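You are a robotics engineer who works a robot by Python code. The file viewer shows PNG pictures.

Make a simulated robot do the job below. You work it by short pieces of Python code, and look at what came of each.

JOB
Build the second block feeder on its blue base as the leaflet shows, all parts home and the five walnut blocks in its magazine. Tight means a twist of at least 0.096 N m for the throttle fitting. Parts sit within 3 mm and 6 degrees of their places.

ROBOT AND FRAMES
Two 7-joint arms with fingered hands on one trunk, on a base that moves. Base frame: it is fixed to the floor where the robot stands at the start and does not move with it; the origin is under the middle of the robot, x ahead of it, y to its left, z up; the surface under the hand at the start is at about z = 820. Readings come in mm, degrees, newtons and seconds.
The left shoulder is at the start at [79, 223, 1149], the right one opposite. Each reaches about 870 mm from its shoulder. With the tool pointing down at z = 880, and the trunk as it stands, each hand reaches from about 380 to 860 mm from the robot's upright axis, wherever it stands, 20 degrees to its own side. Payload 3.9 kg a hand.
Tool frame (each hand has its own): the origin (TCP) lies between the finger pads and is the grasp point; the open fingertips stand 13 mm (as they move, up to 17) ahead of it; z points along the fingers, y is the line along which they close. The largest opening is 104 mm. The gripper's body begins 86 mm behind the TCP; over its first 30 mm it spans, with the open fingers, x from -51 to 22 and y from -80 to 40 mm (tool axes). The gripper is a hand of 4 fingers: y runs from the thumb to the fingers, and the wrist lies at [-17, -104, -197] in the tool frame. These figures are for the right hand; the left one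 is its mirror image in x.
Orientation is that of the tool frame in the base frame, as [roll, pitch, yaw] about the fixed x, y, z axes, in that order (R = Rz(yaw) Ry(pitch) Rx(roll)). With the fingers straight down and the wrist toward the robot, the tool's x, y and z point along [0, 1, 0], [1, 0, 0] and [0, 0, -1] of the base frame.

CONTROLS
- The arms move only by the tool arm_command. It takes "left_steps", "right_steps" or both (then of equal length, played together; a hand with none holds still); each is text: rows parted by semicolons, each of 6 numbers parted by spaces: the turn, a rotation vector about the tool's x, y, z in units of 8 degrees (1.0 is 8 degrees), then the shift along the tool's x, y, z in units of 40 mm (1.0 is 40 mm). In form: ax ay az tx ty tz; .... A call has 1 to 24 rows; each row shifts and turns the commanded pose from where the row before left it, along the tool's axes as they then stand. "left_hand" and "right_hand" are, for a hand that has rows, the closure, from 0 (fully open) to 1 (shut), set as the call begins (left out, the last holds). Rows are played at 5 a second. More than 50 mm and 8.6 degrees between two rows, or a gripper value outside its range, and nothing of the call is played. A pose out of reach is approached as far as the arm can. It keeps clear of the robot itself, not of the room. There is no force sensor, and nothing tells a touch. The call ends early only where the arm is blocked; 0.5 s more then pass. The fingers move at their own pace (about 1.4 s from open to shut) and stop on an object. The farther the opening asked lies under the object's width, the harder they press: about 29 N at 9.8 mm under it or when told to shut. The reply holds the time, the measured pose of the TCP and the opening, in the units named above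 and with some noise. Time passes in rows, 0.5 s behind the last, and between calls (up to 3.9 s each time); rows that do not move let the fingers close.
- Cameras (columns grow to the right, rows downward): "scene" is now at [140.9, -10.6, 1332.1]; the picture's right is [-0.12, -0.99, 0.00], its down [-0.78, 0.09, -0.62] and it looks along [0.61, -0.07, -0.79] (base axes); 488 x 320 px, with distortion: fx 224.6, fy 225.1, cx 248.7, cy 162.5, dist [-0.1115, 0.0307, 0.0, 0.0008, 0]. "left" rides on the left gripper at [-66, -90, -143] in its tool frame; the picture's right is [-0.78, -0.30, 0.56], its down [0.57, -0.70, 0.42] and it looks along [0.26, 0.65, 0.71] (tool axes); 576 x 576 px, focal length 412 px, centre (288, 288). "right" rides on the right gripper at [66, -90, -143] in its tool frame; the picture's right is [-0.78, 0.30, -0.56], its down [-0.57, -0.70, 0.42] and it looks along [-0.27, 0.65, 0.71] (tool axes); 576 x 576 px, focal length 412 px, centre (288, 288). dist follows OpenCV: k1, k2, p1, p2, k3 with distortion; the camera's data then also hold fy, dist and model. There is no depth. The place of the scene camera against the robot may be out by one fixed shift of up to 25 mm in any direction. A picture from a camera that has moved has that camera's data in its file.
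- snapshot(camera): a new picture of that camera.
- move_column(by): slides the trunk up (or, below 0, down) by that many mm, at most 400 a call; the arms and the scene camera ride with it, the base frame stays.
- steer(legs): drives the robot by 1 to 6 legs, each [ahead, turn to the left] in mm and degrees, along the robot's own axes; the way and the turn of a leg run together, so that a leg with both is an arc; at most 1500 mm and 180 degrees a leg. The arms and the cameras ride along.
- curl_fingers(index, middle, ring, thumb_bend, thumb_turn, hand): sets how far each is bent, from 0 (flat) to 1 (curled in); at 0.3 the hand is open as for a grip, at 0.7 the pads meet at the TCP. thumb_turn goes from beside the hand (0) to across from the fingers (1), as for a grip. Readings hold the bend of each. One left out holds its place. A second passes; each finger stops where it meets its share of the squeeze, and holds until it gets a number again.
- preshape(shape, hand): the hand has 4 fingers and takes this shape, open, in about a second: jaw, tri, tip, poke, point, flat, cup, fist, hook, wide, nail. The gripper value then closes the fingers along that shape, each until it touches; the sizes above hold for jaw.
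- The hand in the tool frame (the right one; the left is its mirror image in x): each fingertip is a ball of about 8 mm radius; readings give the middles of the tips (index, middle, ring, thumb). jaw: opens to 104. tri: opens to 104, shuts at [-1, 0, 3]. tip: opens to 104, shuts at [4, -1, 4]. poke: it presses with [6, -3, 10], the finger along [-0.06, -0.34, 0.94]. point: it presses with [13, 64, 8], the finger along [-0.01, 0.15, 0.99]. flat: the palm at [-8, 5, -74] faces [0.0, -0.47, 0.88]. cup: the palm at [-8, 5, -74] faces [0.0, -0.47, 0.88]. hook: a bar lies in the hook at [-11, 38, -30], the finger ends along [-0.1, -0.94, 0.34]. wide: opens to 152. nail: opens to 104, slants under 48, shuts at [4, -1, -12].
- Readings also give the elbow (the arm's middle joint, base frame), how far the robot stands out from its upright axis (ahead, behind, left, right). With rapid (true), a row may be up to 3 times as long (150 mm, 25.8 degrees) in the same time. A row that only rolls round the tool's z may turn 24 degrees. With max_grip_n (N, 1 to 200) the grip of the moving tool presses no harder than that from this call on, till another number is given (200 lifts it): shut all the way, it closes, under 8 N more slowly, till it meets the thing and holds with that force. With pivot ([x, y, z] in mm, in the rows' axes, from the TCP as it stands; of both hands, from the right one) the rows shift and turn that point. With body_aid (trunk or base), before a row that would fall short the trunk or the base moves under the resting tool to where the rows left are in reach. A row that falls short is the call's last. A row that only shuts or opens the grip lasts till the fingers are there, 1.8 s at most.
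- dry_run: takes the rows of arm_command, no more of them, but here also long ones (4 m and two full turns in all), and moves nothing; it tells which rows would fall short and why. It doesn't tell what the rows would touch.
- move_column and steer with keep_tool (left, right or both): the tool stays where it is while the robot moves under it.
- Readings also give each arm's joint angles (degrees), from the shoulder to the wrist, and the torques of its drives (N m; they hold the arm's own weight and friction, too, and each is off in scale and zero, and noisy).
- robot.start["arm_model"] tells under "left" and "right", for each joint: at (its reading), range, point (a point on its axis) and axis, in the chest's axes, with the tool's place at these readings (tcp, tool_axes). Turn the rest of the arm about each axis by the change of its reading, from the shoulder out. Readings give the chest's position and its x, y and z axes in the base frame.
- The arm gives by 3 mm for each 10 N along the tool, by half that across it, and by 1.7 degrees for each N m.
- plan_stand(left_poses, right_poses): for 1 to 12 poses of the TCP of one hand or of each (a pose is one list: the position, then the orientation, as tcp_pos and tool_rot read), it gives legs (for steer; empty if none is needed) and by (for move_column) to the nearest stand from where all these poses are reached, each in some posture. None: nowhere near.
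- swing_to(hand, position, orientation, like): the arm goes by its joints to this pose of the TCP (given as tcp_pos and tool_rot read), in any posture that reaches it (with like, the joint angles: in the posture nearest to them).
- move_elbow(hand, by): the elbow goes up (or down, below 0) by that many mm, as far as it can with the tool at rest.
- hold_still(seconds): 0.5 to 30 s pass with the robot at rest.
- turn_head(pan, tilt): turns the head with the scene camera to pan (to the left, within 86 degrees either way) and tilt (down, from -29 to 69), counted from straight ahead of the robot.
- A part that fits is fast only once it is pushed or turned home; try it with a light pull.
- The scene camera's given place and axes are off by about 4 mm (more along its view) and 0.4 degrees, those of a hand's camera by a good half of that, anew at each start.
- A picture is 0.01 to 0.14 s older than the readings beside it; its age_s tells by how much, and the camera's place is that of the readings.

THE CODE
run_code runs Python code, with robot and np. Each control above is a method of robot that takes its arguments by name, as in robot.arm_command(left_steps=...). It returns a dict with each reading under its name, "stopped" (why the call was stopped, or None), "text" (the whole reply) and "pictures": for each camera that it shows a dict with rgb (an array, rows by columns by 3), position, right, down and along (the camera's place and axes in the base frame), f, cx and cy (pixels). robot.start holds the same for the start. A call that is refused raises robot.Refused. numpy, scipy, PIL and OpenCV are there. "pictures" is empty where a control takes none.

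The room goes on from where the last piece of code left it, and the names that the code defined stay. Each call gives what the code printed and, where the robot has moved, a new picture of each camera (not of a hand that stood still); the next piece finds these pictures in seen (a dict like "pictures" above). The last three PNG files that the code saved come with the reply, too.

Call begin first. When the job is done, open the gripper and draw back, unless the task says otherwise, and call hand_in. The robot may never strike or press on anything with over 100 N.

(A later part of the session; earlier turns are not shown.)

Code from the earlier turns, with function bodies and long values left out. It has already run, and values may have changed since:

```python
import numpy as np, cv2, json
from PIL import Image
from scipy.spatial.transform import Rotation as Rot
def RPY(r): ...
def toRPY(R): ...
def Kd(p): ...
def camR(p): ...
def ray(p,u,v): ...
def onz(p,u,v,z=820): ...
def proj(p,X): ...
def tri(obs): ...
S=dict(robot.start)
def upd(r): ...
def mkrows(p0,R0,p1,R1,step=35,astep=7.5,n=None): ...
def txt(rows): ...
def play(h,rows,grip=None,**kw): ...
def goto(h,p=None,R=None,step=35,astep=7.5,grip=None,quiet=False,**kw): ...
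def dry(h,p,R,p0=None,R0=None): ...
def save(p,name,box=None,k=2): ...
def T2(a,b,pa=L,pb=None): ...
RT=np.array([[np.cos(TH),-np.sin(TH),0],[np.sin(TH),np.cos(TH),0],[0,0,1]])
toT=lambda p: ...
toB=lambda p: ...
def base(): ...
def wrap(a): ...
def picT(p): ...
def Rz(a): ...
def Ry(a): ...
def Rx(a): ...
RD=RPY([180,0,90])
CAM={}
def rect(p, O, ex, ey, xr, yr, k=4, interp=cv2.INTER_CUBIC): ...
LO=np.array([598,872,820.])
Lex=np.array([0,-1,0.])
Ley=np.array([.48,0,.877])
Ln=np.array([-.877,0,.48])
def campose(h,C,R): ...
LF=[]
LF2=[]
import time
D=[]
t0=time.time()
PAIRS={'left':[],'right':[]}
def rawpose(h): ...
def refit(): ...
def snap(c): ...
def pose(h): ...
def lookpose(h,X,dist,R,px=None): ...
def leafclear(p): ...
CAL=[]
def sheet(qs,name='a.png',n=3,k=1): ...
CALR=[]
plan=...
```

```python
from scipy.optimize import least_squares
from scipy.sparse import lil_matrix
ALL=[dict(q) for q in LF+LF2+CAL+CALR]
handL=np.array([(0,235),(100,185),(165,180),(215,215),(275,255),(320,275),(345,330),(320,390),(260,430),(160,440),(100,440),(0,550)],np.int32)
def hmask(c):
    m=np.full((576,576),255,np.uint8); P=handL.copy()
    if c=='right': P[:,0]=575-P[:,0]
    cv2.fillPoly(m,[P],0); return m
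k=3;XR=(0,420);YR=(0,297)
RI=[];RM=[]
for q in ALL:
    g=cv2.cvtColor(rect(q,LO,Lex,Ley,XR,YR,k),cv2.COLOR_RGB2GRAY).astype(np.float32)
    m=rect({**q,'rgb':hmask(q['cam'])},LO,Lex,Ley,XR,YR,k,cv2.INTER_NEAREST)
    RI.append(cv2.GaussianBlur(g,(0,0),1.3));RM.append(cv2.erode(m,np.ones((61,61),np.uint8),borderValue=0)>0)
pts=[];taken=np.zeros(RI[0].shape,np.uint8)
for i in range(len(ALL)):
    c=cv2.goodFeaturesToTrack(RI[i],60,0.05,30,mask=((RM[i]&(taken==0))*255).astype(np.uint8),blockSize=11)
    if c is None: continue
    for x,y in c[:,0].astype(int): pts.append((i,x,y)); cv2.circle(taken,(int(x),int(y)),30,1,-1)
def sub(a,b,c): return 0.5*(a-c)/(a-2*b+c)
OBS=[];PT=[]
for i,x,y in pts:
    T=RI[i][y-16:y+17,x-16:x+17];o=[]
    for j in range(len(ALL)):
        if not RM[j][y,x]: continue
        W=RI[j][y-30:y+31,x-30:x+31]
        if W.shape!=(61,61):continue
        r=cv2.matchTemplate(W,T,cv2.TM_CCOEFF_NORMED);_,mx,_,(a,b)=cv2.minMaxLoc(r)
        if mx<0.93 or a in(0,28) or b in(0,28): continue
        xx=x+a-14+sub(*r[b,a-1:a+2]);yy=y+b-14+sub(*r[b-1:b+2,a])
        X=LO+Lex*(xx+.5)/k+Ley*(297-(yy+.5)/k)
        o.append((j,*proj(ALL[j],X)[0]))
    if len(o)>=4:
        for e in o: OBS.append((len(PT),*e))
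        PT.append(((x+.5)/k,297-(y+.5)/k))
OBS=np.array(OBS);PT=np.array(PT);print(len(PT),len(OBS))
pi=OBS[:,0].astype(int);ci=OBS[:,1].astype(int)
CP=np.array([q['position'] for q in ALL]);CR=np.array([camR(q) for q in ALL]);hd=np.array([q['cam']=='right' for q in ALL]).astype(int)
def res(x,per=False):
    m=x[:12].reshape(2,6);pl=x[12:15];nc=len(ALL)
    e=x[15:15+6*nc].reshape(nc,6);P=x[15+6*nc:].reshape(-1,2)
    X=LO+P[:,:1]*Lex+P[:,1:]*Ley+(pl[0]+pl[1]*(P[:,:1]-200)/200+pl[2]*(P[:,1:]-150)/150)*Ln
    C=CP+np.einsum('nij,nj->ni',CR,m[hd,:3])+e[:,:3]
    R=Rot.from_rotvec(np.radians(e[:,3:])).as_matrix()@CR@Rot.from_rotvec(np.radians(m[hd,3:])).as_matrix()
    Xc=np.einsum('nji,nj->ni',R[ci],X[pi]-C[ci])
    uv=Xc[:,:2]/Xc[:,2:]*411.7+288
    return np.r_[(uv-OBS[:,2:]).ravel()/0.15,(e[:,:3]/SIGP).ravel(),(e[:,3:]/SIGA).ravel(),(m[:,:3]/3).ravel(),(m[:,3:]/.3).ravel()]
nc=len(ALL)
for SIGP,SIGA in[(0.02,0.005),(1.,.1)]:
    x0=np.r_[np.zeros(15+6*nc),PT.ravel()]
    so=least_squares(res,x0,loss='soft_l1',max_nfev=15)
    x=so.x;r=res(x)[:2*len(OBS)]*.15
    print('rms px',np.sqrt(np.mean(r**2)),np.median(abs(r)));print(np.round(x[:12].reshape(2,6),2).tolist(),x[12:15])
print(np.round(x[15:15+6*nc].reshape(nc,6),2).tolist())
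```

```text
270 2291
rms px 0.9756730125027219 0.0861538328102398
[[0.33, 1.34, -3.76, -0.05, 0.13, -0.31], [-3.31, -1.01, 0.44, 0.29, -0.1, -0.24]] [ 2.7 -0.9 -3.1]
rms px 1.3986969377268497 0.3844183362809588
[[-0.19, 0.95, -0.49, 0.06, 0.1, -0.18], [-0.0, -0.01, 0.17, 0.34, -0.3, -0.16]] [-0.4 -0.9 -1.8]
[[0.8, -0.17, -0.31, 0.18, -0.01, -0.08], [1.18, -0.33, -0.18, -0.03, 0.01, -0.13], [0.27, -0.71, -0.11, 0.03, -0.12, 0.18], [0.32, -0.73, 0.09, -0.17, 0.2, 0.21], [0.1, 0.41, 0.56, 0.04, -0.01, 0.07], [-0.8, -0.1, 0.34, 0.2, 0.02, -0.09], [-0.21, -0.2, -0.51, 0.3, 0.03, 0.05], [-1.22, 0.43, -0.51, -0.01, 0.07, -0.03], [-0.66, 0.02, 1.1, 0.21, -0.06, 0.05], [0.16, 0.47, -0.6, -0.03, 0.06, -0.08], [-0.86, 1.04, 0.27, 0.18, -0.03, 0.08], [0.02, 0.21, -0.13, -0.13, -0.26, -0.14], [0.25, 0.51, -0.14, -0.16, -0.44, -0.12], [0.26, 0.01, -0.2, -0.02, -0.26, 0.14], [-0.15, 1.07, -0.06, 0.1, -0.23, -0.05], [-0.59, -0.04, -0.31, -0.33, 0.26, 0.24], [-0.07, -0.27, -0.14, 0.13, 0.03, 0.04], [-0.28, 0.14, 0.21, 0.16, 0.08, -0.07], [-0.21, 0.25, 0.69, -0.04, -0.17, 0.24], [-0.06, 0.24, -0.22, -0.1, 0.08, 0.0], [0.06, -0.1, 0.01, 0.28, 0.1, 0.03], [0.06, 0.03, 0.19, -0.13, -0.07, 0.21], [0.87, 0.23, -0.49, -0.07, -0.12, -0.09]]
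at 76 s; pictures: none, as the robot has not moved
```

```python
def res2(x):
    m=x[:12].reshape(2,6);pl=x[12:15];P=x[15:].reshape(-1,2)
    X=LO+P[:,:1]*Lex+P[:,1:]*Ley+(pl[0]+pl[1]*(P[:,:1]-200)/200+pl[2]*(P[:,1:]-150)/150)*Ln
    C=CP+np.einsum('nij,nj->ni',CR,m[hd,:3])
    R=CR@Rot.from_rotvec(np.radians(m[hd,3:])).as_matrix()
    Xc=np.einsum('nji,nj->ni',R[ci],X[pi]-C[ci])
    uv=Xc[:,:2]/Xc[:,2:]*411.7+288
    return np.r_[((uv-OBS[:,2:])*Wt[:,None]).ravel()/0.15,(m[:,:3]/3).ravel(),(m[:,3:]/.3).ravel()]
Wt=np.ones(len(OBS));x=np.r_[np.zeros(15),PT.ravel()]
for thr in(1.5,.6,.35,.3):
    so=least_squares(res2,x,max_nfev=8,method='lm' if False else 'trf');x=so.x
    W0=Wt;Wt=np.ones(len(OBS));e=np.linalg.norm(res2(x)[:2*len(OBS)].reshape(-1,2),axis=1)*.15
    Wt=(e<max(thr,0))*1. if thr<1 else (e<3)*1.
    print(thr,Wt.sum(),np.sqrt(np.mean(e[Wt>0]**2)).round(3),np.round(x[:12],2).tolist(),x[12:15])
J=so.jac;cov=np.linalg.pinv(J.T@J);print(np.round(np.sqrt(np.diag(cov)[:12]),3).tolist())
print([ (int((ci==j).sum()),round(float(np.median(e[ci==j])),2)) for j in range(nc)])
MNT={'left':x[:6].copy(),'right':x[6:12].copy()}
for h in PAIRS: print(h,len(PAIRS[h]),np.mean([a for a,b in PAIRS[h]],0),np.std([a for a,b in PAIRS[h]],0))
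```

```text
1.5 2208.0 1.274 [1.61, -0.7, -2.07, -0.09, 0.2, -0.19, -2.54, -0.84, 2.14, 0.06, 0.13, -0.09] [ 1.6  0.2 -3.5]
0.6 504.0 0.398 [1.25, -0.73, -2.17, -0.1, 0.27, -0.21, -3.01, -1.2, 2.15, 0.01, 0.15, 0.0] [ 1.8  0.4 -3.5]
0.35 466.0 0.187 [1.11, -0.85, -2.16, -0.11, 0.26, -0.18, -2.96, -1.1, 2.14, 0.03, 0.13, 0.08] [ 1.9  0.4 -3.3]
0.3 459.0 0.148 [1.07, -0.99, -2.12, -0.14, 0.25, -0.17, -3.05, -1.07, 2.17, 0.04, 0.13, 0.09] [ 1.8  0.2 -3.4]
[0.087, 0.073, 0.053, 0.012, 0.014, 0.01, 0.059, 0.052, 0.06, 0.009, 0.008, 0.009]
[(46, 2.09), (100, 2.94), (107, 0.74), (79, 1.68), (123, 2.31), (53, 2.16), (77, 1.2), (109, 2.83), (65, 2.3), (154, 1.16), (187, 0.79), (144, 1.28), (101, 0.63), (90, 1.0), (115, 0.13), (150, 1.34), (109, 1.04), (30, 1.86), (44, 1.24), (111, 0.16), (73, 0.7), (43, 0.41), (181, 0.18)]
left 18 [ -65.8  -89.9 -142.7] [0.9 0.9 0.9]
right 9 [  66.5  -90.8 -143.6] [0.7 1.1 0.5]
at 76 s; pictures: none, as the robot has not moved
```

```python
Wt=np.ones(len(OBS));SIGP,SIGA=.8,.15
def res3(x):
    r=res(x); r[:2*len(OBS)]*=np.repeat(Wt,2); return r
def numjac_solve(f,x,it=6):
    for _ in range(it):
        r=f(x);J=np.empty((len(r),len(x)))
        for i in range(len(x)):
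            y=x.copy();y[i]+=1e-4;J[:,i]=(f(y)-r)/1e-4
        H=J.T@J+1e-6*np.eye(len(x));dx=-np.linalg.solve(H,J.T@r);x=x+dx
        if abs(dx).max()<1e-3:break
    return x,np.linalg.inv(H)
x=np.r_[np.zeros(15+6*nc),PT.ravel()]
for thr in(3,1,.5,.4,.4):
    x,cov=numjac_solve(res3,x,2)
    e=np.linalg.norm(res(x)[:2*len(OBS)].reshape(-1,2),axis=1)*.15;Wt=(e<thr)*1.
    print(thr,Wt.sum(),np.sqrt(np.mean(e[Wt>0]**2)).round(3),np.round(x[:15],2).tolist())
print(np.round(np.sqrt(np.diag(cov)[:15]),2).tolist())
E=x[15:15+6*nc].reshape(nc,6);print('std',E.std(0).round(2).tolist())
for j,q in enumerate(ALL):
    d=(q['tcp']+q['R']@np.array([-66,-90,-143.])-q['position']) if j<9 else 0
    print(np.round(E[j],2).tolist(),d)
XBA=x.copy()
```

```text
3 2222.0 0.454 [3.19, 0.75, -2.2, 0.27, -0.02, -0.05, -2.49, 0.16, 2.83, 0.05, 0.06, 0.03, 0.91, 0.46, -2.66]
1 2174.0 0.174 [1.87, 0.31, -2.51, 0.19, 0.18, -0.17, -2.72, -0.33, 2.5, 0.1, 0.1, 0.09, 1.59, 0.44, -3.01]
0.5 2133.0 0.117 [1.84, -0.62, -3.0, 0.07, 0.2, -0.2, -1.79, -0.91, 2.33, 0.02, 0.03, 0.03, 1.94, 0.2, -3.27]
0.4 2121.0 0.105 [1.87, -0.69, -3.06, 0.05, 0.19, -0.21, -1.69, -0.97, 2.34, 0.02, 0.03, 0.01, 1.96, 0.15, -3.28]
0.4 2121.0 0.103 [1.89, -0.68, -3.0, 0.05, 0.19, -0.21, -1.69, -0.93, 2.42, 0.04, 0.03, 0.0, 1.9, 0.14, -3.28]
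[0.61, 0.57, 0.68, 0.08, 0.08, 0.08, 0.66, 0.63, 0.76, 0.09, 0.09, 0.09, 0.58, 0.26, 0.21]
std [0.65, 0.54, 0.6, 0.05, 0.06, 0.04]
[0.62, 0.03, 0.15, -0.01, 0.03, 0.02] [-0.5 -1.1  0.1]
[1.3, -1.52, 0.3, 0.02, 0.0, 0.06] [ 1.7 -0.7  0.2]
[0.76, -0.03, 0.08, 0.04, 0.01, -0.03] [-0.1 -1.  -0.4]
[-0.31, 0.06, -0.58, -0.07, -0.06, 0.02] [-1.3 -0.4  0.2]
[-0.15, 0.54, 0.98, -0.05, -0.07, -0.02] [1.3 0.5 1.8]
[-1.18, -0.41, 0.45, -0.0, -0.03, -0.04] [-1.7 -1.7  0.9]
[0.02, -0.11, -0.29, 0.06, 0.02, -0.04] [-0.7  0.5  0.6]
[-0.98, 0.12, -0.04, 0.08, 0.09, -0.05] [-1.9  1.3  0.3]
[-0.71, 0.49, 1.91, -0.0, 0.01, 0.04] [-0.3 -0.2  2. ]
[-0.46, -0.36, -0.46, 0.04, 0.03, -0.01] 0
[0.81, 0.54, -0.1, -0.01, -0.03, -0.06] 0
[-0.36, -0.32, -0.53, 0.01, -0.18, 0.01] 0
[-0.15, 0.38, -0.17, -0.07, 0.17, -0.02] 0
[0.12, -0.43, -0.15, -0.07, 0.02, 0.04] 0
[0.07, -0.44, -0.97, -0.01, -0.05, 0.01] 0
[0.02, 0.45, -0.49, -0.14, -0.01, 0.09] 0
[-0.3, -0.56, 0.04, -0.06, 0.04, 0.03] 0
[-1.11, 1.27, 0.68, 0.04, -0.01, -0.05] 0
[0.48, 0.49, -0.45, -0.01, -0.02, -0.01] 0
[-0.26, -0.19, 0.02, 0.06, -0.05, -0.09] 0
[1.0, -0.28, 0.12, -0.01, 0.07, 0.05] 0
[0.48, 0.27, -0.6, -0.03, -0.03, 0.05] 0
[0.29, 0.0, 0.09, -0.03, 0.0, -0.02] 0
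at 76 s; pictures: none, as the robot has not moved
```

```python
MNT={'left':XBA[:6].copy(),'right':XBA[6:12].copy()}
NOM={'left':np.array([-66,-90,-143.]),'right':np.array([66,-90,-143.])}
refit()
NOMR={h:CAM[h][1].copy() for h in CAM}
def setcam():
    for h in NOM:
        CAM[h]=(NOM[h]+NOMR[h]@MNT[h][:3],NOMR[h]@Rot.from_rotvec(np.radians(MNT[h][3:])).as_matrix())
setcam();print(CAM['left'][0],CAM['right'][0])
def setpose(q,p,R):
    h=q['cam'];q['tcp']=np.array(p,float);q['R']=R
    q['position']=q['tcp']+R@CAM[h][0];M=R@CAM[h][1];q['right'],q['down'],q['along']=M.T
    return q
def snap(c):
    r=robot.snapshot(camera=c); upd(r); q=picT(r['pictures'][c]); q['cam']=c
    if c!='scene':
        p1,R1=rawpose(c);R2=camR(q)@NOMR[c].T;p2=q['position']-R2@NOM[c]
        R=Rot.from_matrix(np.array([R1,R2])).mean().as_matrix()
        q['raw']=(p1,R1,p2,R2);q['ja']=list(S[c+'_joint angles']);q['tips']=np.array(S[c+'_fingertips']);q['w']=S[c+'_grip_width']
        q['p0']=(p1+p2)/2;q['R0']=R
        setpose(q,q['p0'],R)
    return q
goto('right',[400,250,1080],RD)
SV=[]
def view(h,X,d,R,px=None,minz=880):
    p=lookpose(h,X,d,R,px)
    t=dry(h,p,R)
    if not t.startswith('every') or leafclear(p)<45 and 430<p[1]<900 or p[2]<minz: print('skip',p,t[:200]);return None
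    goto(h,p,R,quiet=True); q=snap(h);SV.append(q);return q
qs=[view('left',[410,850,832],230,Ry(20)@RD),view('left',[470,800,832],250,Rz(35)@Ry(20)@RD),view('left',[480,740,832],250,Rz(-30)@Ry(15)@RD),
    view('left',[430,640,832],260,Ry(25)@RD),view('left',[400,530,832],240,Ry(20)@RD),view('left',[420,680,832],400,Rz(25)@Ry(20)@RD,(400,330))]
sheet([q for q in qs if q],n=3,k=.9)
```

```text
[ -68.7  -92.  -144.4] [  67.2  -88.3 -140.7]
right at [ 399.4  248.8 1080. ] err [-0.6 -1.2 -0. ] ang 0.3 w 0.0
at 89 s; pictures: scene, right, left, a.png
```

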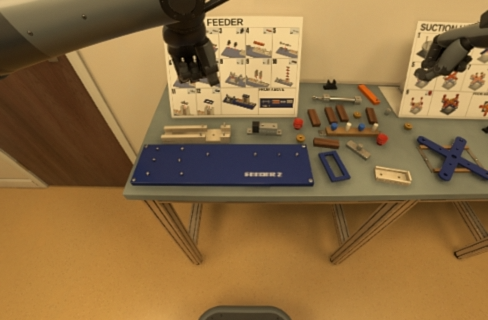

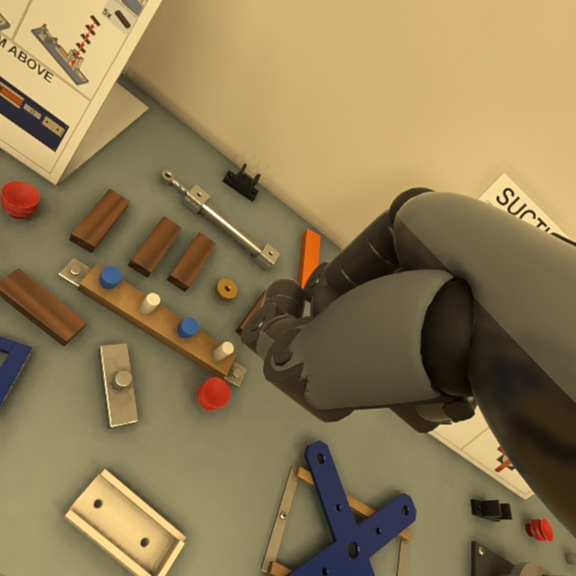

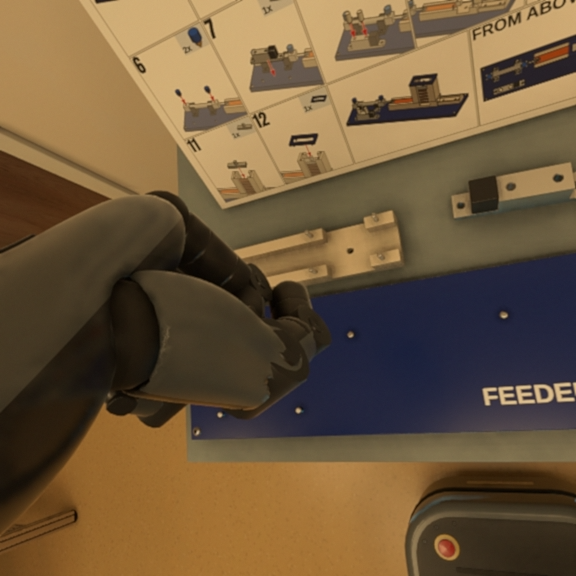

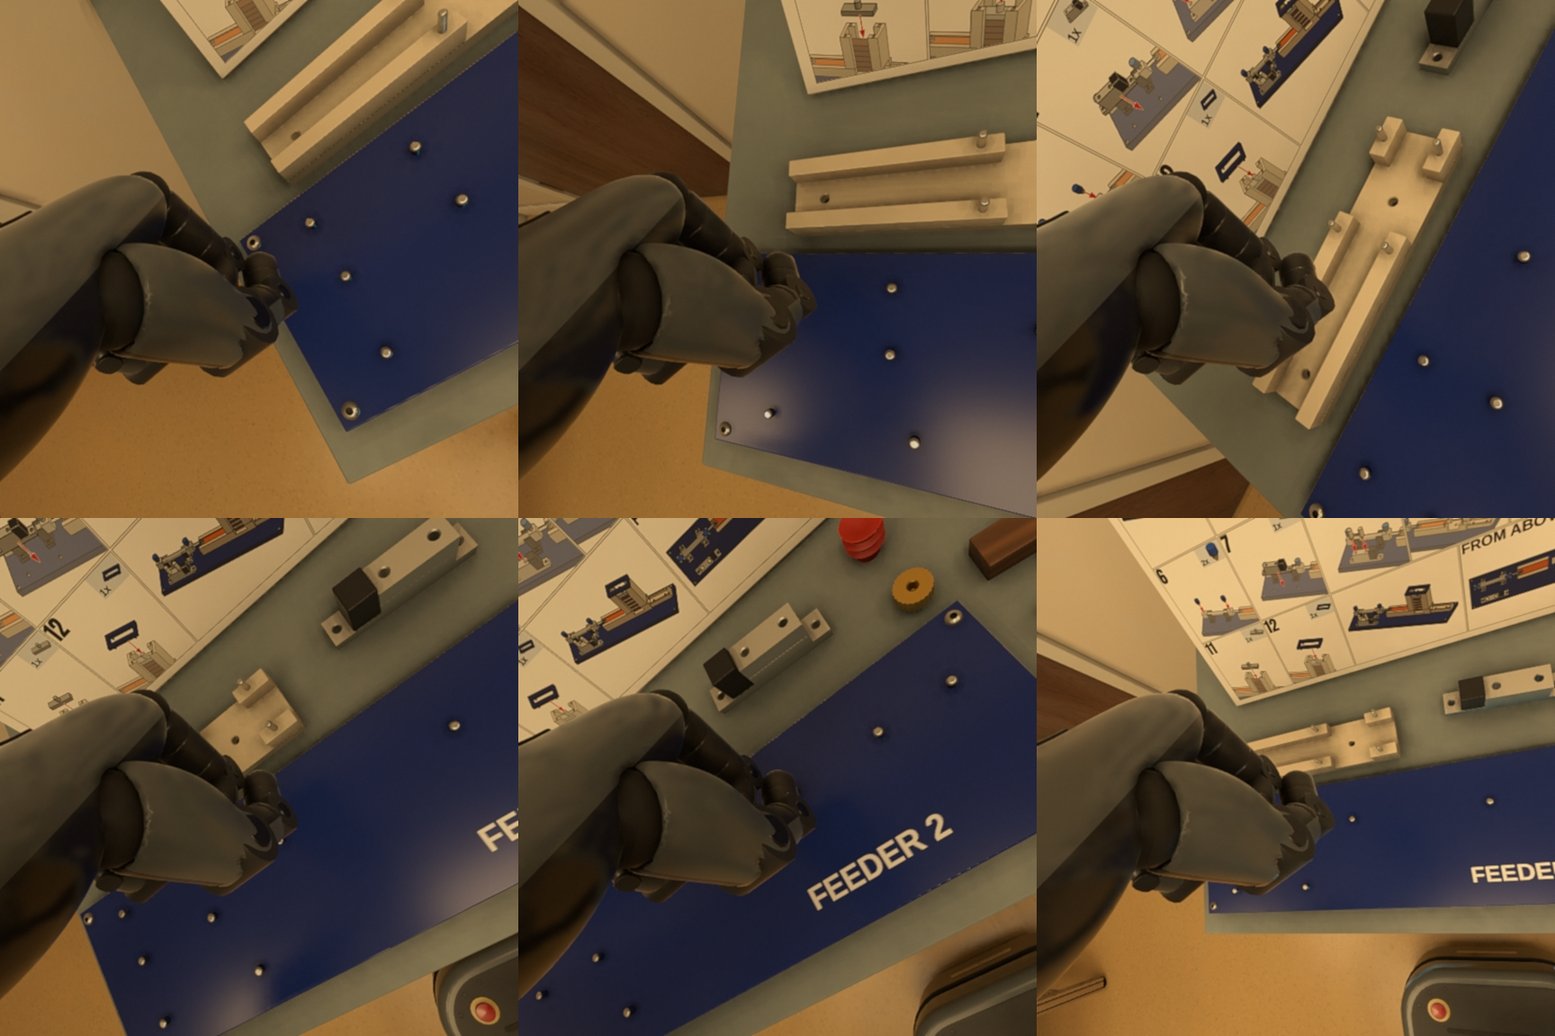

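```python
def crop(q,c,r=24,k=6):
    u,v=c
    M=np.array([[k,0,-k*(u-r)],[0,k,-k*(v-r)]],float)
    return cv2.warpAffine(q['rgb'],M,(2*r*k,2*r*k),flags=cv2.INTER_CUBIC)
sheet([crop(SV[0],(461,163)),crop(SV[0],(490,26)),crop(SV[0],(328,151)),crop(SV[0],(390,457)),crop(SV[1],(279,459)),crop(SV[1],(440,492)),crop(SV[1],(517,228)),crop(SV[2],(396,224)),crop(SV[4],(482,181)),crop(SV[4],(483,110))],n=5)
def top(q,z,xr,yr,k=4):
    # picture from above: n up, t to the left
    return rect(q,[0,0,z],[0,-1,0],[1,0,0],(-yr[1],-yr[0]),xr,k)
for nm,A in dict(pinA=[(0,461,163),(1,415,320),(2,365,526),(3,234,444)],pinB=[(0,513,222),(1,413,394),(3,288,504),(5,298,410)],pinT=[(3,505,231),(5,504,315)],cornerFL=[(0,386,478),(1,220,487)]).items():
    print(nm,tri([(SV[i],u,v) for i,u,v in A]))
```

```text
pinA (array([424.2, 811.2, 882.2]), [0.26, 19.91, 44.35, 37.45])
pinB (array([377.3, 795.1, 842.2]), [24.03, 24.53, 24.09, 24.29])
pinT (array([420.3, 593.5, 839.1]), [0.43, 0.43])
cornerFL (array([329.6, 921.7, 835.8]), [0.14, 0.14])
at 89 s; pictures: a.png
```

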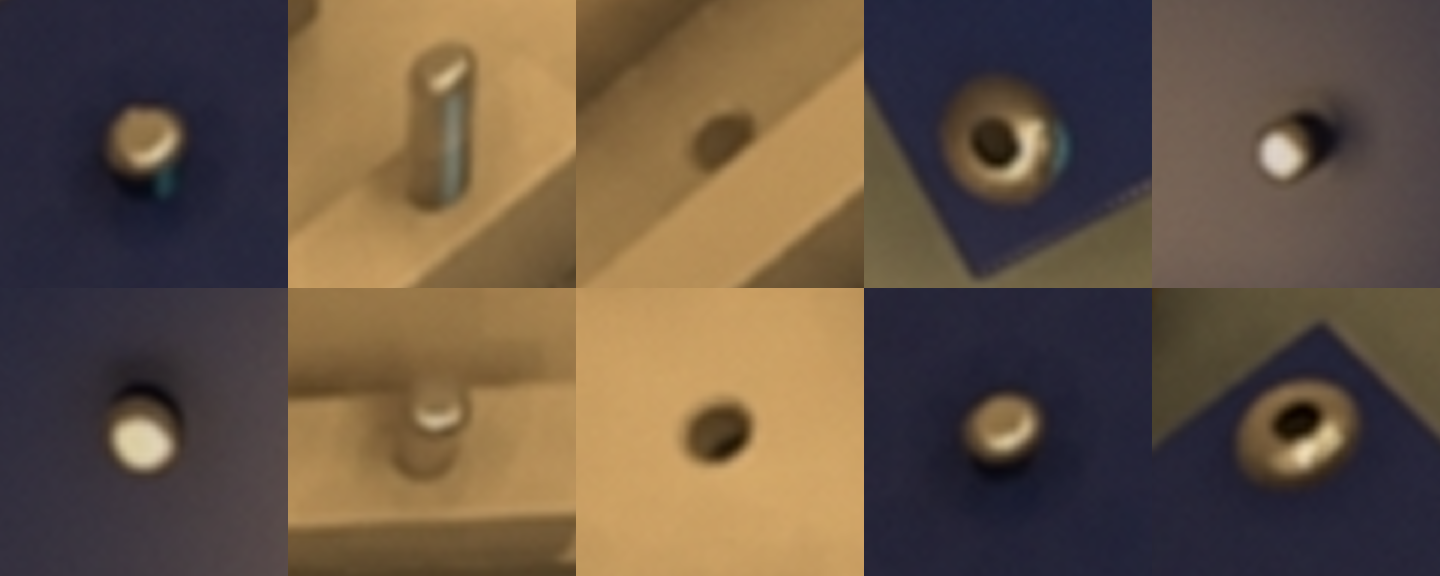

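```python
from PIL import ImageDraw
def topg(q,z,xr,yr,k=4,g=20,marks=()):
    im=Image.fromarray(top(q,z,xr,yr,k));d=ImageDraw.Draw(im)
    W,H=im.size
    for n in range(int(np.ceil(xr[0]/g))*g,int(xr[1])+1,g):
        v=(xr[1]-n)*k;d.line([(0,v),(8,v)],fill=(0,255,255));d.text((10,v-5),str(n),fill=(0,255,255))
        for t in range(int(np.ceil(yr[0]/g))*g,int(yr[1])+1,g):
            u=(yr[1]-t)*k;d.line([(u-2,v),(u+2,v)],fill=(0,255,255));d.line([(u,v-2),(u,v+2)],fill=(0,255,255))
    for t in range(int(np.ceil(yr[0]/g))*g,int(yr[1])+1,g):
        u=(yr[1]-t)*k;d.text((u-9,2),str(t),fill=(0,255,255))
    for m in marks:
        u=(yr[1]-m[1])*k;v=(xr[1]-m[0])*k;d.line([(u-5,v),(u+5,v)],fill=(255,0,255));d.line([(u,v-5),(u,v+5)],fill=(255,0,255))
    return np.array(im)
save(np.vstack([topg(SV[i],840,(320,480),(440,940),2.5) for i in(0,3,4)]),'a.png',k=1)
```

```text
at 89 s; pictures: a.png
```

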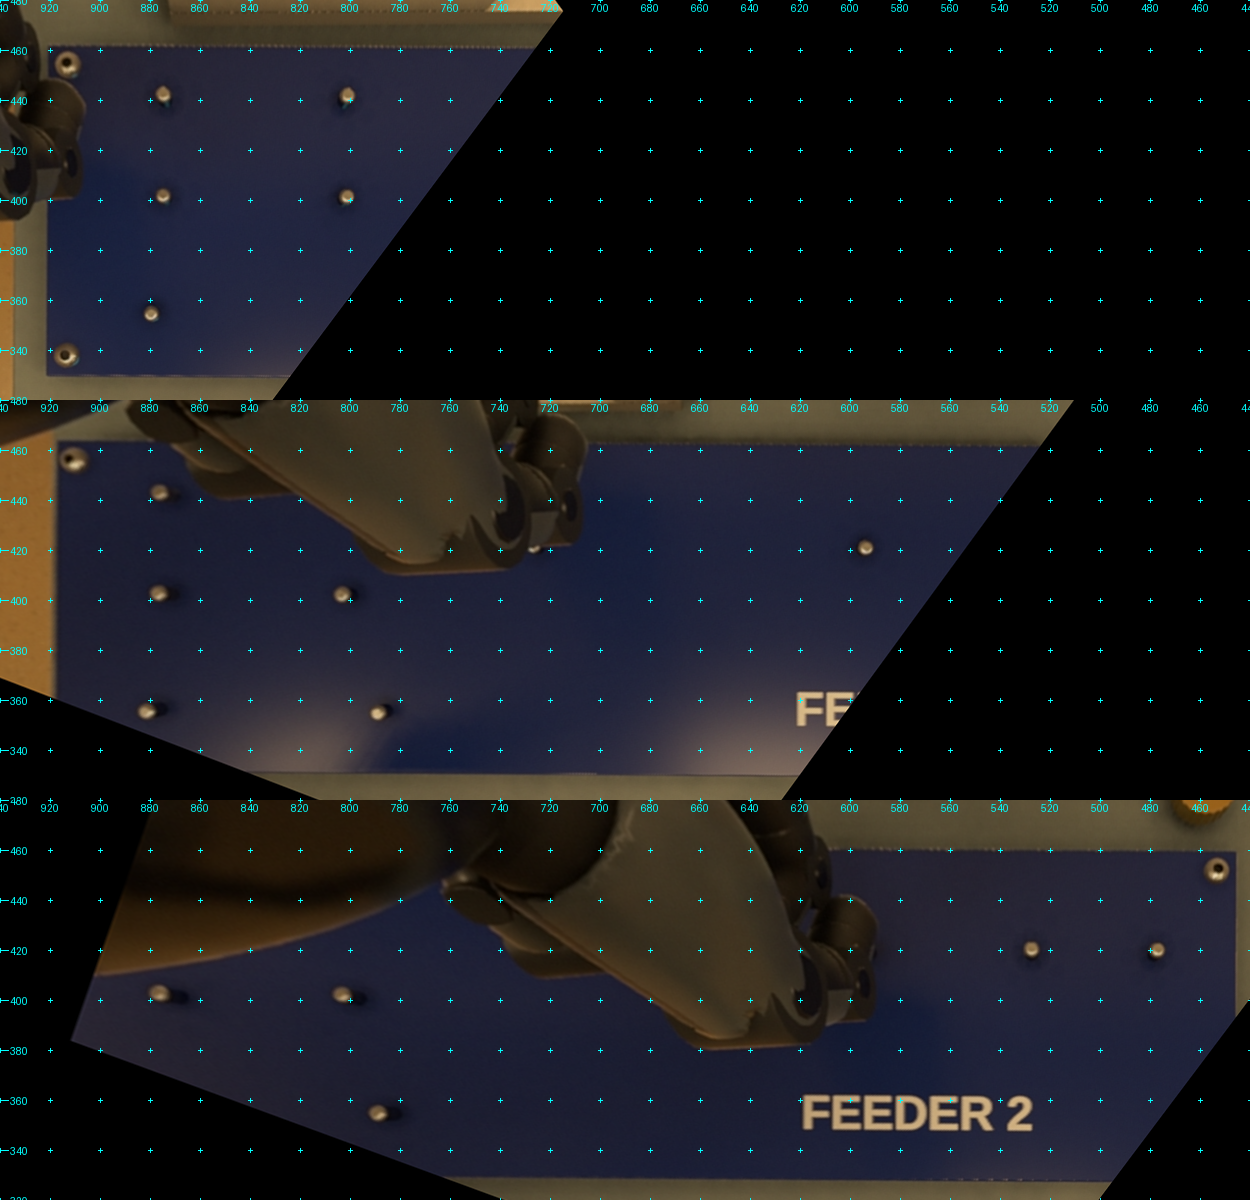

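```python
from scipy.ndimage import map_coordinates, gaussian_filter
def feat(rgb,mode):
    f=rgb.astype(np.float32)
    if mode=='red': return np.log(f[...,0]+12)
    if mode=='chroma': return np.log(f[...,0]+10)-np.log(f[...,2]+10)
    return np.log(f.mean(-1)+10)
def finddisk(q,X,r,pol=1,search=2.5,mode='red',rs=None,k=8,show=None):
    w=r+search+2.5
    P=rect(q,X,[0,-1,0],[1,0,0],(-w,w),(-w,w),k)
    if (P.sum(-1)==0).mean()>.02: return None
    F=gaussian_filter(feat(P,mode),1.0);gy,gx=np.gradient(F);gy*=k;gx*=k
    a=np.arange(40)*np.pi/20;c,s_=np.cos(a),np.sin(a);N=F.shape[0];c0=(N-1)/2
    def sc(dx,dy,rr):
        xx=c0+k*(dx[...,None]+rr*c);yy=c0+k*(dy[...,None]+rr*s_)
        g=-pol*(map_coordinates(gx,[yy,xx],order=1)*c+map_coordinates(gy,[yy,xx],order=1)*s_)
        return (np.sign(g)*np.sqrt(abs(g))).mean(-1)
    best=(-9,0,0,r)
    for rr in (rs if rs is not None else [r]):
        g=np.arange(-search,search+.01,.2);dx,dy=np.meshgrid(g,g);v=sc(dx,dy,rr);i=np.unravel_index(v.argmax(),v.shape)
        g=np.arange(-.24,.25,.03);ex,ey=np.meshgrid(g+dx[i],g+dy[i]);v=sc(ex,ey,rr);i=np.unravel_index(v.argmax(),v.shape)
        if v[i]>best[0]: best=(v[i],ex[i],ey[i],rr)
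    v,dx,dy,rr=best
    Y=np.array(X,float)+[-dy,-dx,0]
    if show is not None:
        P=P.copy();cv2.circle(P,(int((c0+dx*k)*16),int((c0+dy*k)*16)),int(rr*k*16),(0,255,0),1,cv2.LINE_AA,4);cv2.putText(P,'%.2f'%v,(2,12),0,.4,(0,255,255));show.append(P)
    return dict(X=Y,uv=proj(q,Y)[0],s=float(v),r=rr)
LM={'c1b':[442,875.5,840.5],'c1f':[402,875.5,840.5],'c2b':[442,801.5,840.5],'c2f':[402,801.5,840.5],'v1':[355,880,840.5],'v2':[354.5,787.5,840.5],
    'g1':[421.5,726,840.5],'g2':[421,594,840.5],'t1':[420.5,528,840.5],'t2':[420.3,478,840.5],'sBL':[455.5,914,836],'sFL':[338,914,836],'sBR':[453,452,836],'sFR':[336,452,836]}
LM={k:np.array(v,float) for k,v in LM.items()}
def inview(q,X,m=10):
    Xc=(np.array(X)-q['position'])@camR(q)
    if Xc[2]<20: return False
    u,v=proj(q,X)[0]; return m<u<576-m and m<v<576-m
# more views, also with the right hand
for a in [([420,560,832],240,Rz(-25)@Ry(10)@RD),([400,770,832],230,Rz(20)@Ry(25)@RD),([400,820,832],250,Rz(-20)@Ry(5)@RD),([400,830,832],280,Rz(50)@Ry(0)@RD)]: view('left',*a)
goto('left',[400,950,1080],RD)
for a in [([400,480,832],240,Ry(20)@RD),([420,560,832],240,Rz(-30)@Ry(10)@RD),([420,650,832],300,Rz(-35)@Ry(15)@RD),([400,700,832],330,Rz(-15)@Ry(0)@RD)]: view('right',*a)
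sh=[]
for i,q in enumerate(SV):
    for n,X in LM.items():
        if inview(q,X) and hmask(q['cam'])[tuple(proj(q,X)[0][::-1].astype(int))]:
            d=finddisk(q,X,2.6 if n[0]!='s' else 4.9,show=sh)
            if d: sh[-1]=cv2.resize(sh[-1],(110,110));cv2.putText(sh[-1],f'{i}{n}',(2,105),0,.4,(0,255,255))
sheet(sh,n=13)
```

```text
skip [303.9 827.6 920.4] left hand would fall short: row 5 (row 5: the arm would meet the robot's body; short by 4.0 mm and 2.0 degrees; another posture of the arm reaches the last pose; with body_aid the robot looks for a pl
left at [ 401.2  951.2 1079.4] err [ 1.2  1.2 -0.6] ang 0.4 w 0.0
at 103 s; pictures: scene, right, left, a.png
```

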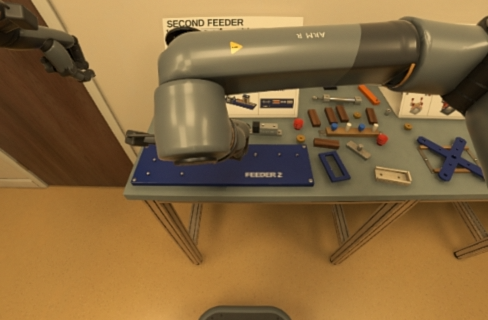

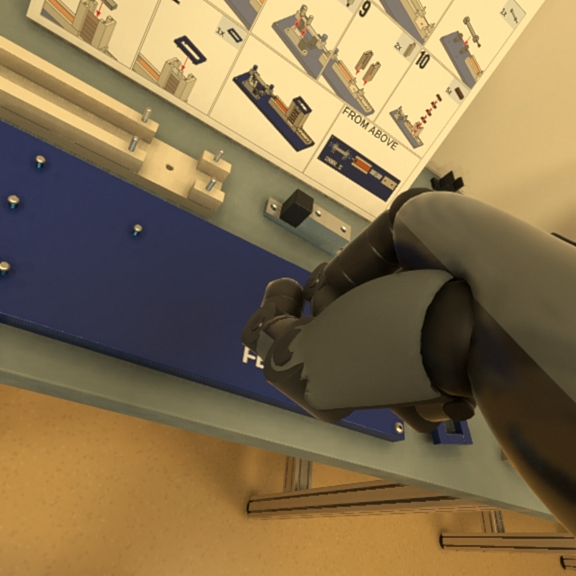

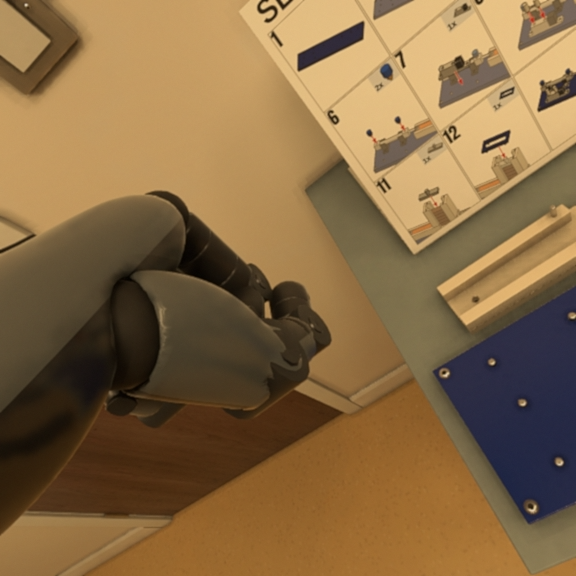

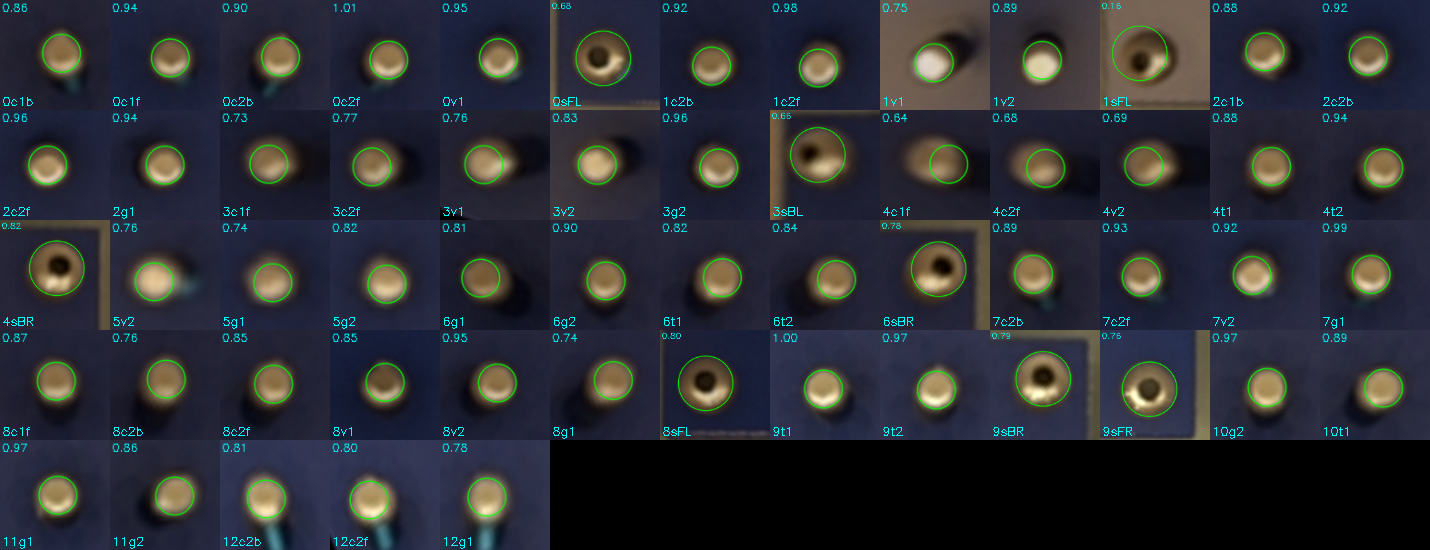

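```python
def detect(q,names=None,search=2.5,minS=.7,show=None):
    out={}
    for n,X in LM.items():
        if names and n not in names: continue
        if not inview(q,X): continue
        d=X-q['position']
        if abs(d[2])/np.linalg.norm(d)<.5: continue
        e=finddisk(q,X,2.9 if n[0]!='s' else 5.0,search=search,show=show)
        if e and e['s']>minS: out[n]=e['uv']
    return out
DET=[detect(q) for q in SV]
names=list(LM)
def BA(pics,dets,free_mount=True):
    n=len(pics);o=[(i,names.index(k),*uv) for i,d in enumerate(dets) for k,uv in d.items()];o=np.array(o)
    ii=o[:,0].astype(int);jj=o[:,1].astype(int);hh=np.array([q['cam']=='right' for q in pics])*1
    P0=np.array([q['p0'] for q in pics]);R0=np.array([q['R0'] for q in pics]);X0=np.array([LM[k] for k in names])
    cp=np.array([CAM[h][0] for h in('left','right')]);cr=np.array([CAM[h][1] for h in('left','right')])
    w=np.ones(len(o));ispin=np.array([k[0]!='s' for k in names])
    def f(x):
        m=x[:12].reshape(2,6);e=x[12:12+6*n].reshape(n,6);X=X0+x[12+6*n:].reshape(-1,3)
        R=Rot.from_rotvec(np.radians(e[:,3:])).as_matrix()@R0
        C=P0+e[:,:3]+np.einsum('nij,nj->ni',R,(cp+m[:,:3])[hh])
        Rc=R@(cr@Rot.from_rotvec(np.radians(m[:,3:])).as_matrix())[hh]
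        Xc=np.einsum('nji,nj->ni',Rc[ii],X[jj]-C[ii]);uv=Xc[:,:2]/Xc[:,2:]*411.7+288
        return np.r_[((uv-o[:,2:])*w[:,None]/.25).ravel(),(e[:,:3]/.5).ravel(),(e[:,3:]/.05).ravel(),(m[:,:3]/.6).ravel(),(m[:,3:]/.08).ravel(),(X[ispin,2]-X[ispin,2].mean())/.02,(X[~ispin,2]-X[~ispin,2].mean())/.02,x[12+6*n:]/20]
    x=np.zeros(12+6*n+3*len(names))
    for thr in(2,1,.7,.7):
        x,cov=numjac_solve(f,x,2);w=np.ones(len(o));r=np.linalg.norm(f(x)[:2*len(o)].reshape(-1,2),axis=1)*.25;w=(r<thr)*1.
    print('n',len(o),w.sum(),'rms',np.sqrt(np.mean(r[w>0]**2)).round(2),'mount',x[:12].round(2).tolist(),'pose std',x[12:12+6*n].reshape(n,6).std(0).round(2).tolist())
    return x[:12].reshape(2,6),x[12:12+6*n].reshape(n,6),X0+x[12+6*n:].reshape(-1,3)
m,e,X=BA(SV,DET)
for k_,v in zip(names,X): print(k_,v.round(2).tolist()); LM[k_]=v
for i,h in enumerate(('left','right')): CAM[h]=(CAM[h][0]+m[i,:3],CAM[h][1]@Rot.from_rotvec(np.radians(m[i,3:])).as_matrix())
for q,ee in zip(SV,e): setpose(q,q['p0']+ee[:3],Rot.from_rotvec(np.radians(ee[3:])).as_matrix()@q['R0'])
```

```text
n 57 57.0 rms 0.21 mount [-0.19, 0.08, 0.14, -0.06, 0.07, -0.01, -0.27, 0.04, 0.28, -0.03, 0.0, 0.04] pose std [0.34, 0.43, 0.32, 0.01, 0.01, 0.01]
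c1b [441.64, 874.93, 840.85]
c1f [401.38, 875.1, 840.85]
c2b [441.29, 801.84, 840.85]
c2f [401.2, 802.13, 840.85]
v1 [354.68, 879.85, 840.85]
v2 [354.14, 787.9, 840.85]
g1 [420.7, 726.02, 840.85]
g2 [419.99, 593.59, 840.85]
t1 [419.69, 527.25, 840.85]
t2 [419.42, 477.2, 840.85]
sBL [456.13, 914.61, 836.61]
sFL [337.36, 914.77, 836.61]
sBR [453.44, 451.88, 836.61]
sFR [334.88, 452.88, 836.61]
at 103 s; pictures: none, as the robot has not moved
```

```python
PV=[]
for a in [([390,260,830],230,Ry(20)@RD),([440,380,830],230,Ry(20)@RD),([540,330,830],230,Ry(20)@RD),([620,300,830],250,Ry(20)@RD),([720,300,830],230,Ry(15)@RD),([720,190,830],250,Ry(10)@Rz(-20)@RD)]:
    q=view('right',*a,px=(150,300))
    if q: PV.append(q)
sheet(PV,n=3,k=.9)
```

```text
skip [384.5 197.9 894.2] right hand would fall short: row 8 (row 8: joint 7 at its end (1 is at the shoulder); short by 15.0 mm and 1.0 degrees; another posture of the arm reaches the last pose; with body_aid the robot looks 
skip [534.5 267.9 894.2] right hand would fall short: row 2 (row 2: joint 7 at its end (1 is at the shoulder); short by 21.0 mm and 0.0 degrees; another posture of the arm reaches the last pose; with body_aid the robot looks 
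skip [611.  238.3 913.9] right hand would fall short: row 2, 3, 4 (row 2: joint 7 at its end (1 is at the shoulder); short by 6.0 mm and 0.0 degrees; no clear posture reaches the last pose from here; it does with the base 100
skip [708.9 237.9 893.5] right hand would fall short: row 2, 3, 4, 5 (row 2: joint 7 at its end (1 is at the shoulder); short by 11.0 mm and 0.0 degrees; no clear posture reaches the last pose from here; it does with the base
skip [678.  144.8 914.3] right hand would fall short: row 3, 4, 5 (row 3: joint 7 at its end (1 is at the shoulder); short by 7.0 mm and 0.0 degrees; no clear posture reaches the last pose from here; it does with the base 200
at 106 s; pictures: scene, right, a.png
```

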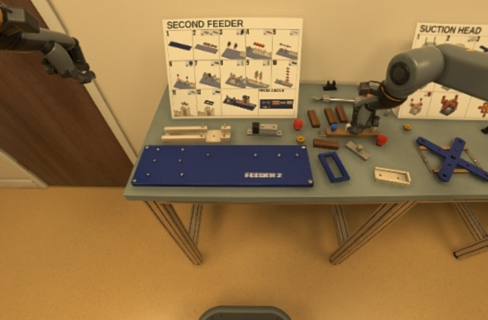

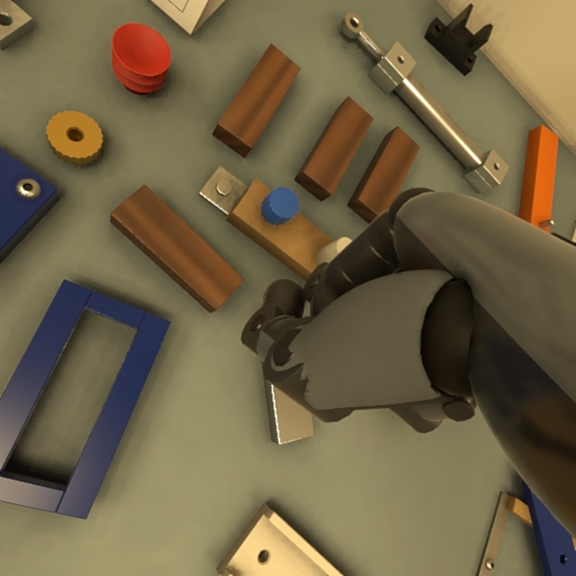

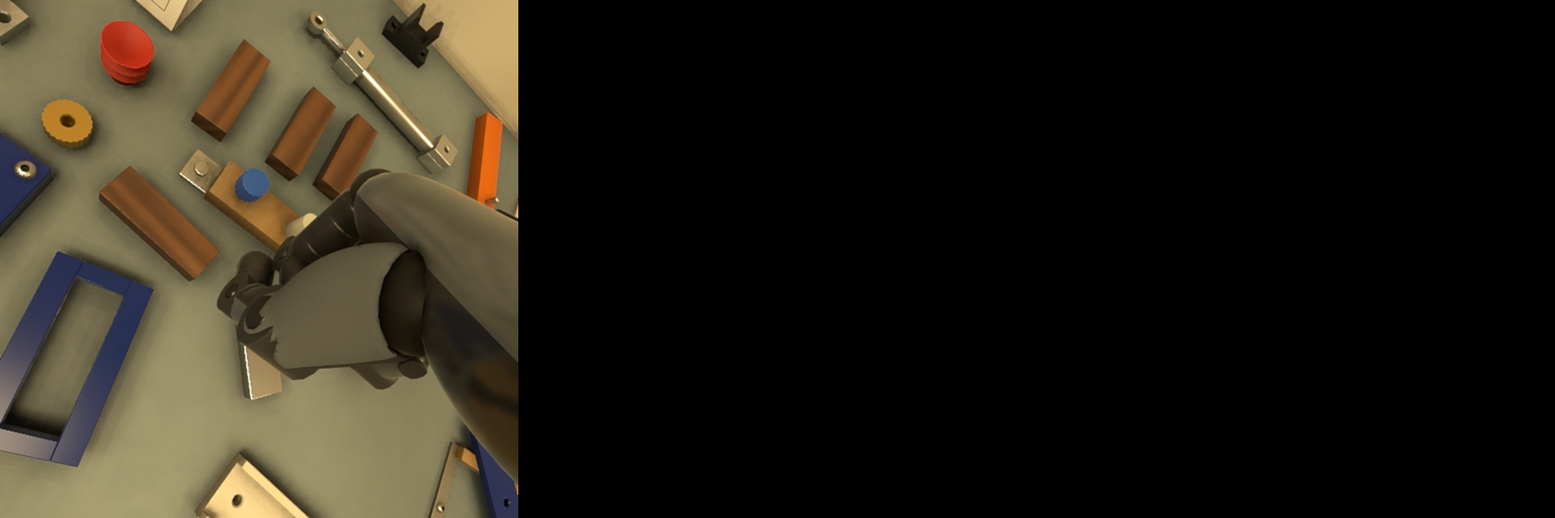

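```python
goto('right',[380,330,1050],RD)
goto('right',[330,330,1170],RD)
def swing(h,p,R,like=None):
    a=dict(hand=h,position=[float(x) for x in toB(p)],orientation=[float(x) for x in toRPY(RT@R)])
    if like is not None: a['like']=[float(x) for x in like]
    return upd(robot.swing_to(**a))
print(S['right_joint angles'],S['left_joint angles'])
try:
    swing('right',[330,330,1170],RD,like=[24.7,69.2,8.3,127.9,67.9,-99.6,38.8])
except robot.Refused as ex: print(ex)
print(S['right_joint angles'],pose('right')[0])
```

```text
right at [ 378.5  333.7 1051.2] err [-1.5  3.7  1.2] ang 0.3 w 0.0
right at [ 329.7  328.  1169.2] err [-0.3 -2.  -0.8] ang 0.4 w 0.0
[80.2, 115.5, -53.1, 114.7, -75.3, 73.7, -154.3] [62.1, 109.8, -49.8, 130.0, 86.6, -60.3, 46.6]
[25.7, 84.8, 16.3, 132.7, 86.8, -98.3, 48.0] [ 329.8  329.3 1169.7]
at 116 s; pictures: scene, right
```

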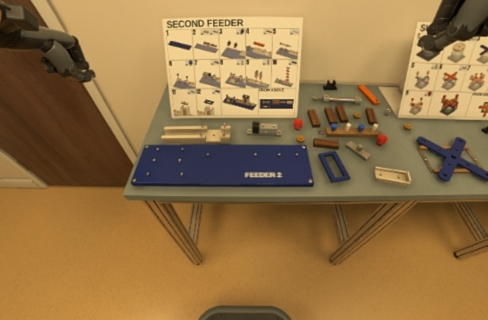

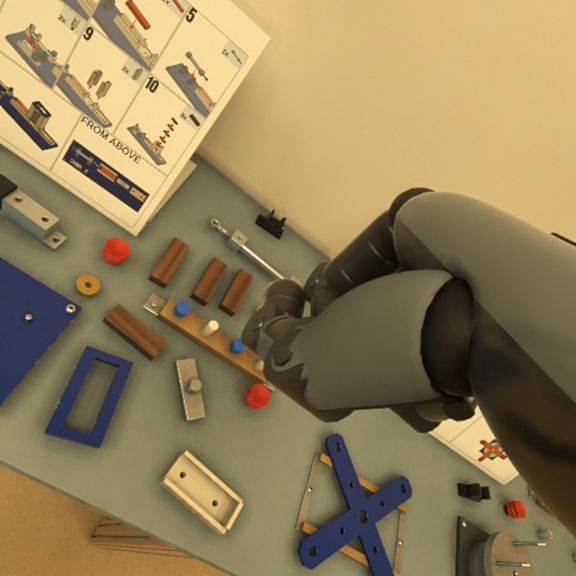

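```python
goto('right',[390,280,1000],RD)
for a in [([390,240,830],230,Ry(20)@RD),([390,240,830],230,Rz(50)@Ry(5)@RD),([390,240,830],240,Rz(-45)@Ry(5)@RD),([560,280,830],250,Rz(-20)@Ry(15)@RD),([640,320,830],270,Rz(-10)@Ry(10)@RD),([700,230,830],280,Rz(-20)@Ry(0)@RD)]:
    q=view('right',*a,px=(150,300))
    if q: PV.append(q)
sheet(PV[1:],n=3,k=.9)
```

```text
right at [ 391.4  281.  1001.4] err [1.4 1.  1.4] ang 0.3 w 0.0
at 129 s; pictures: scene, right, a.png
```

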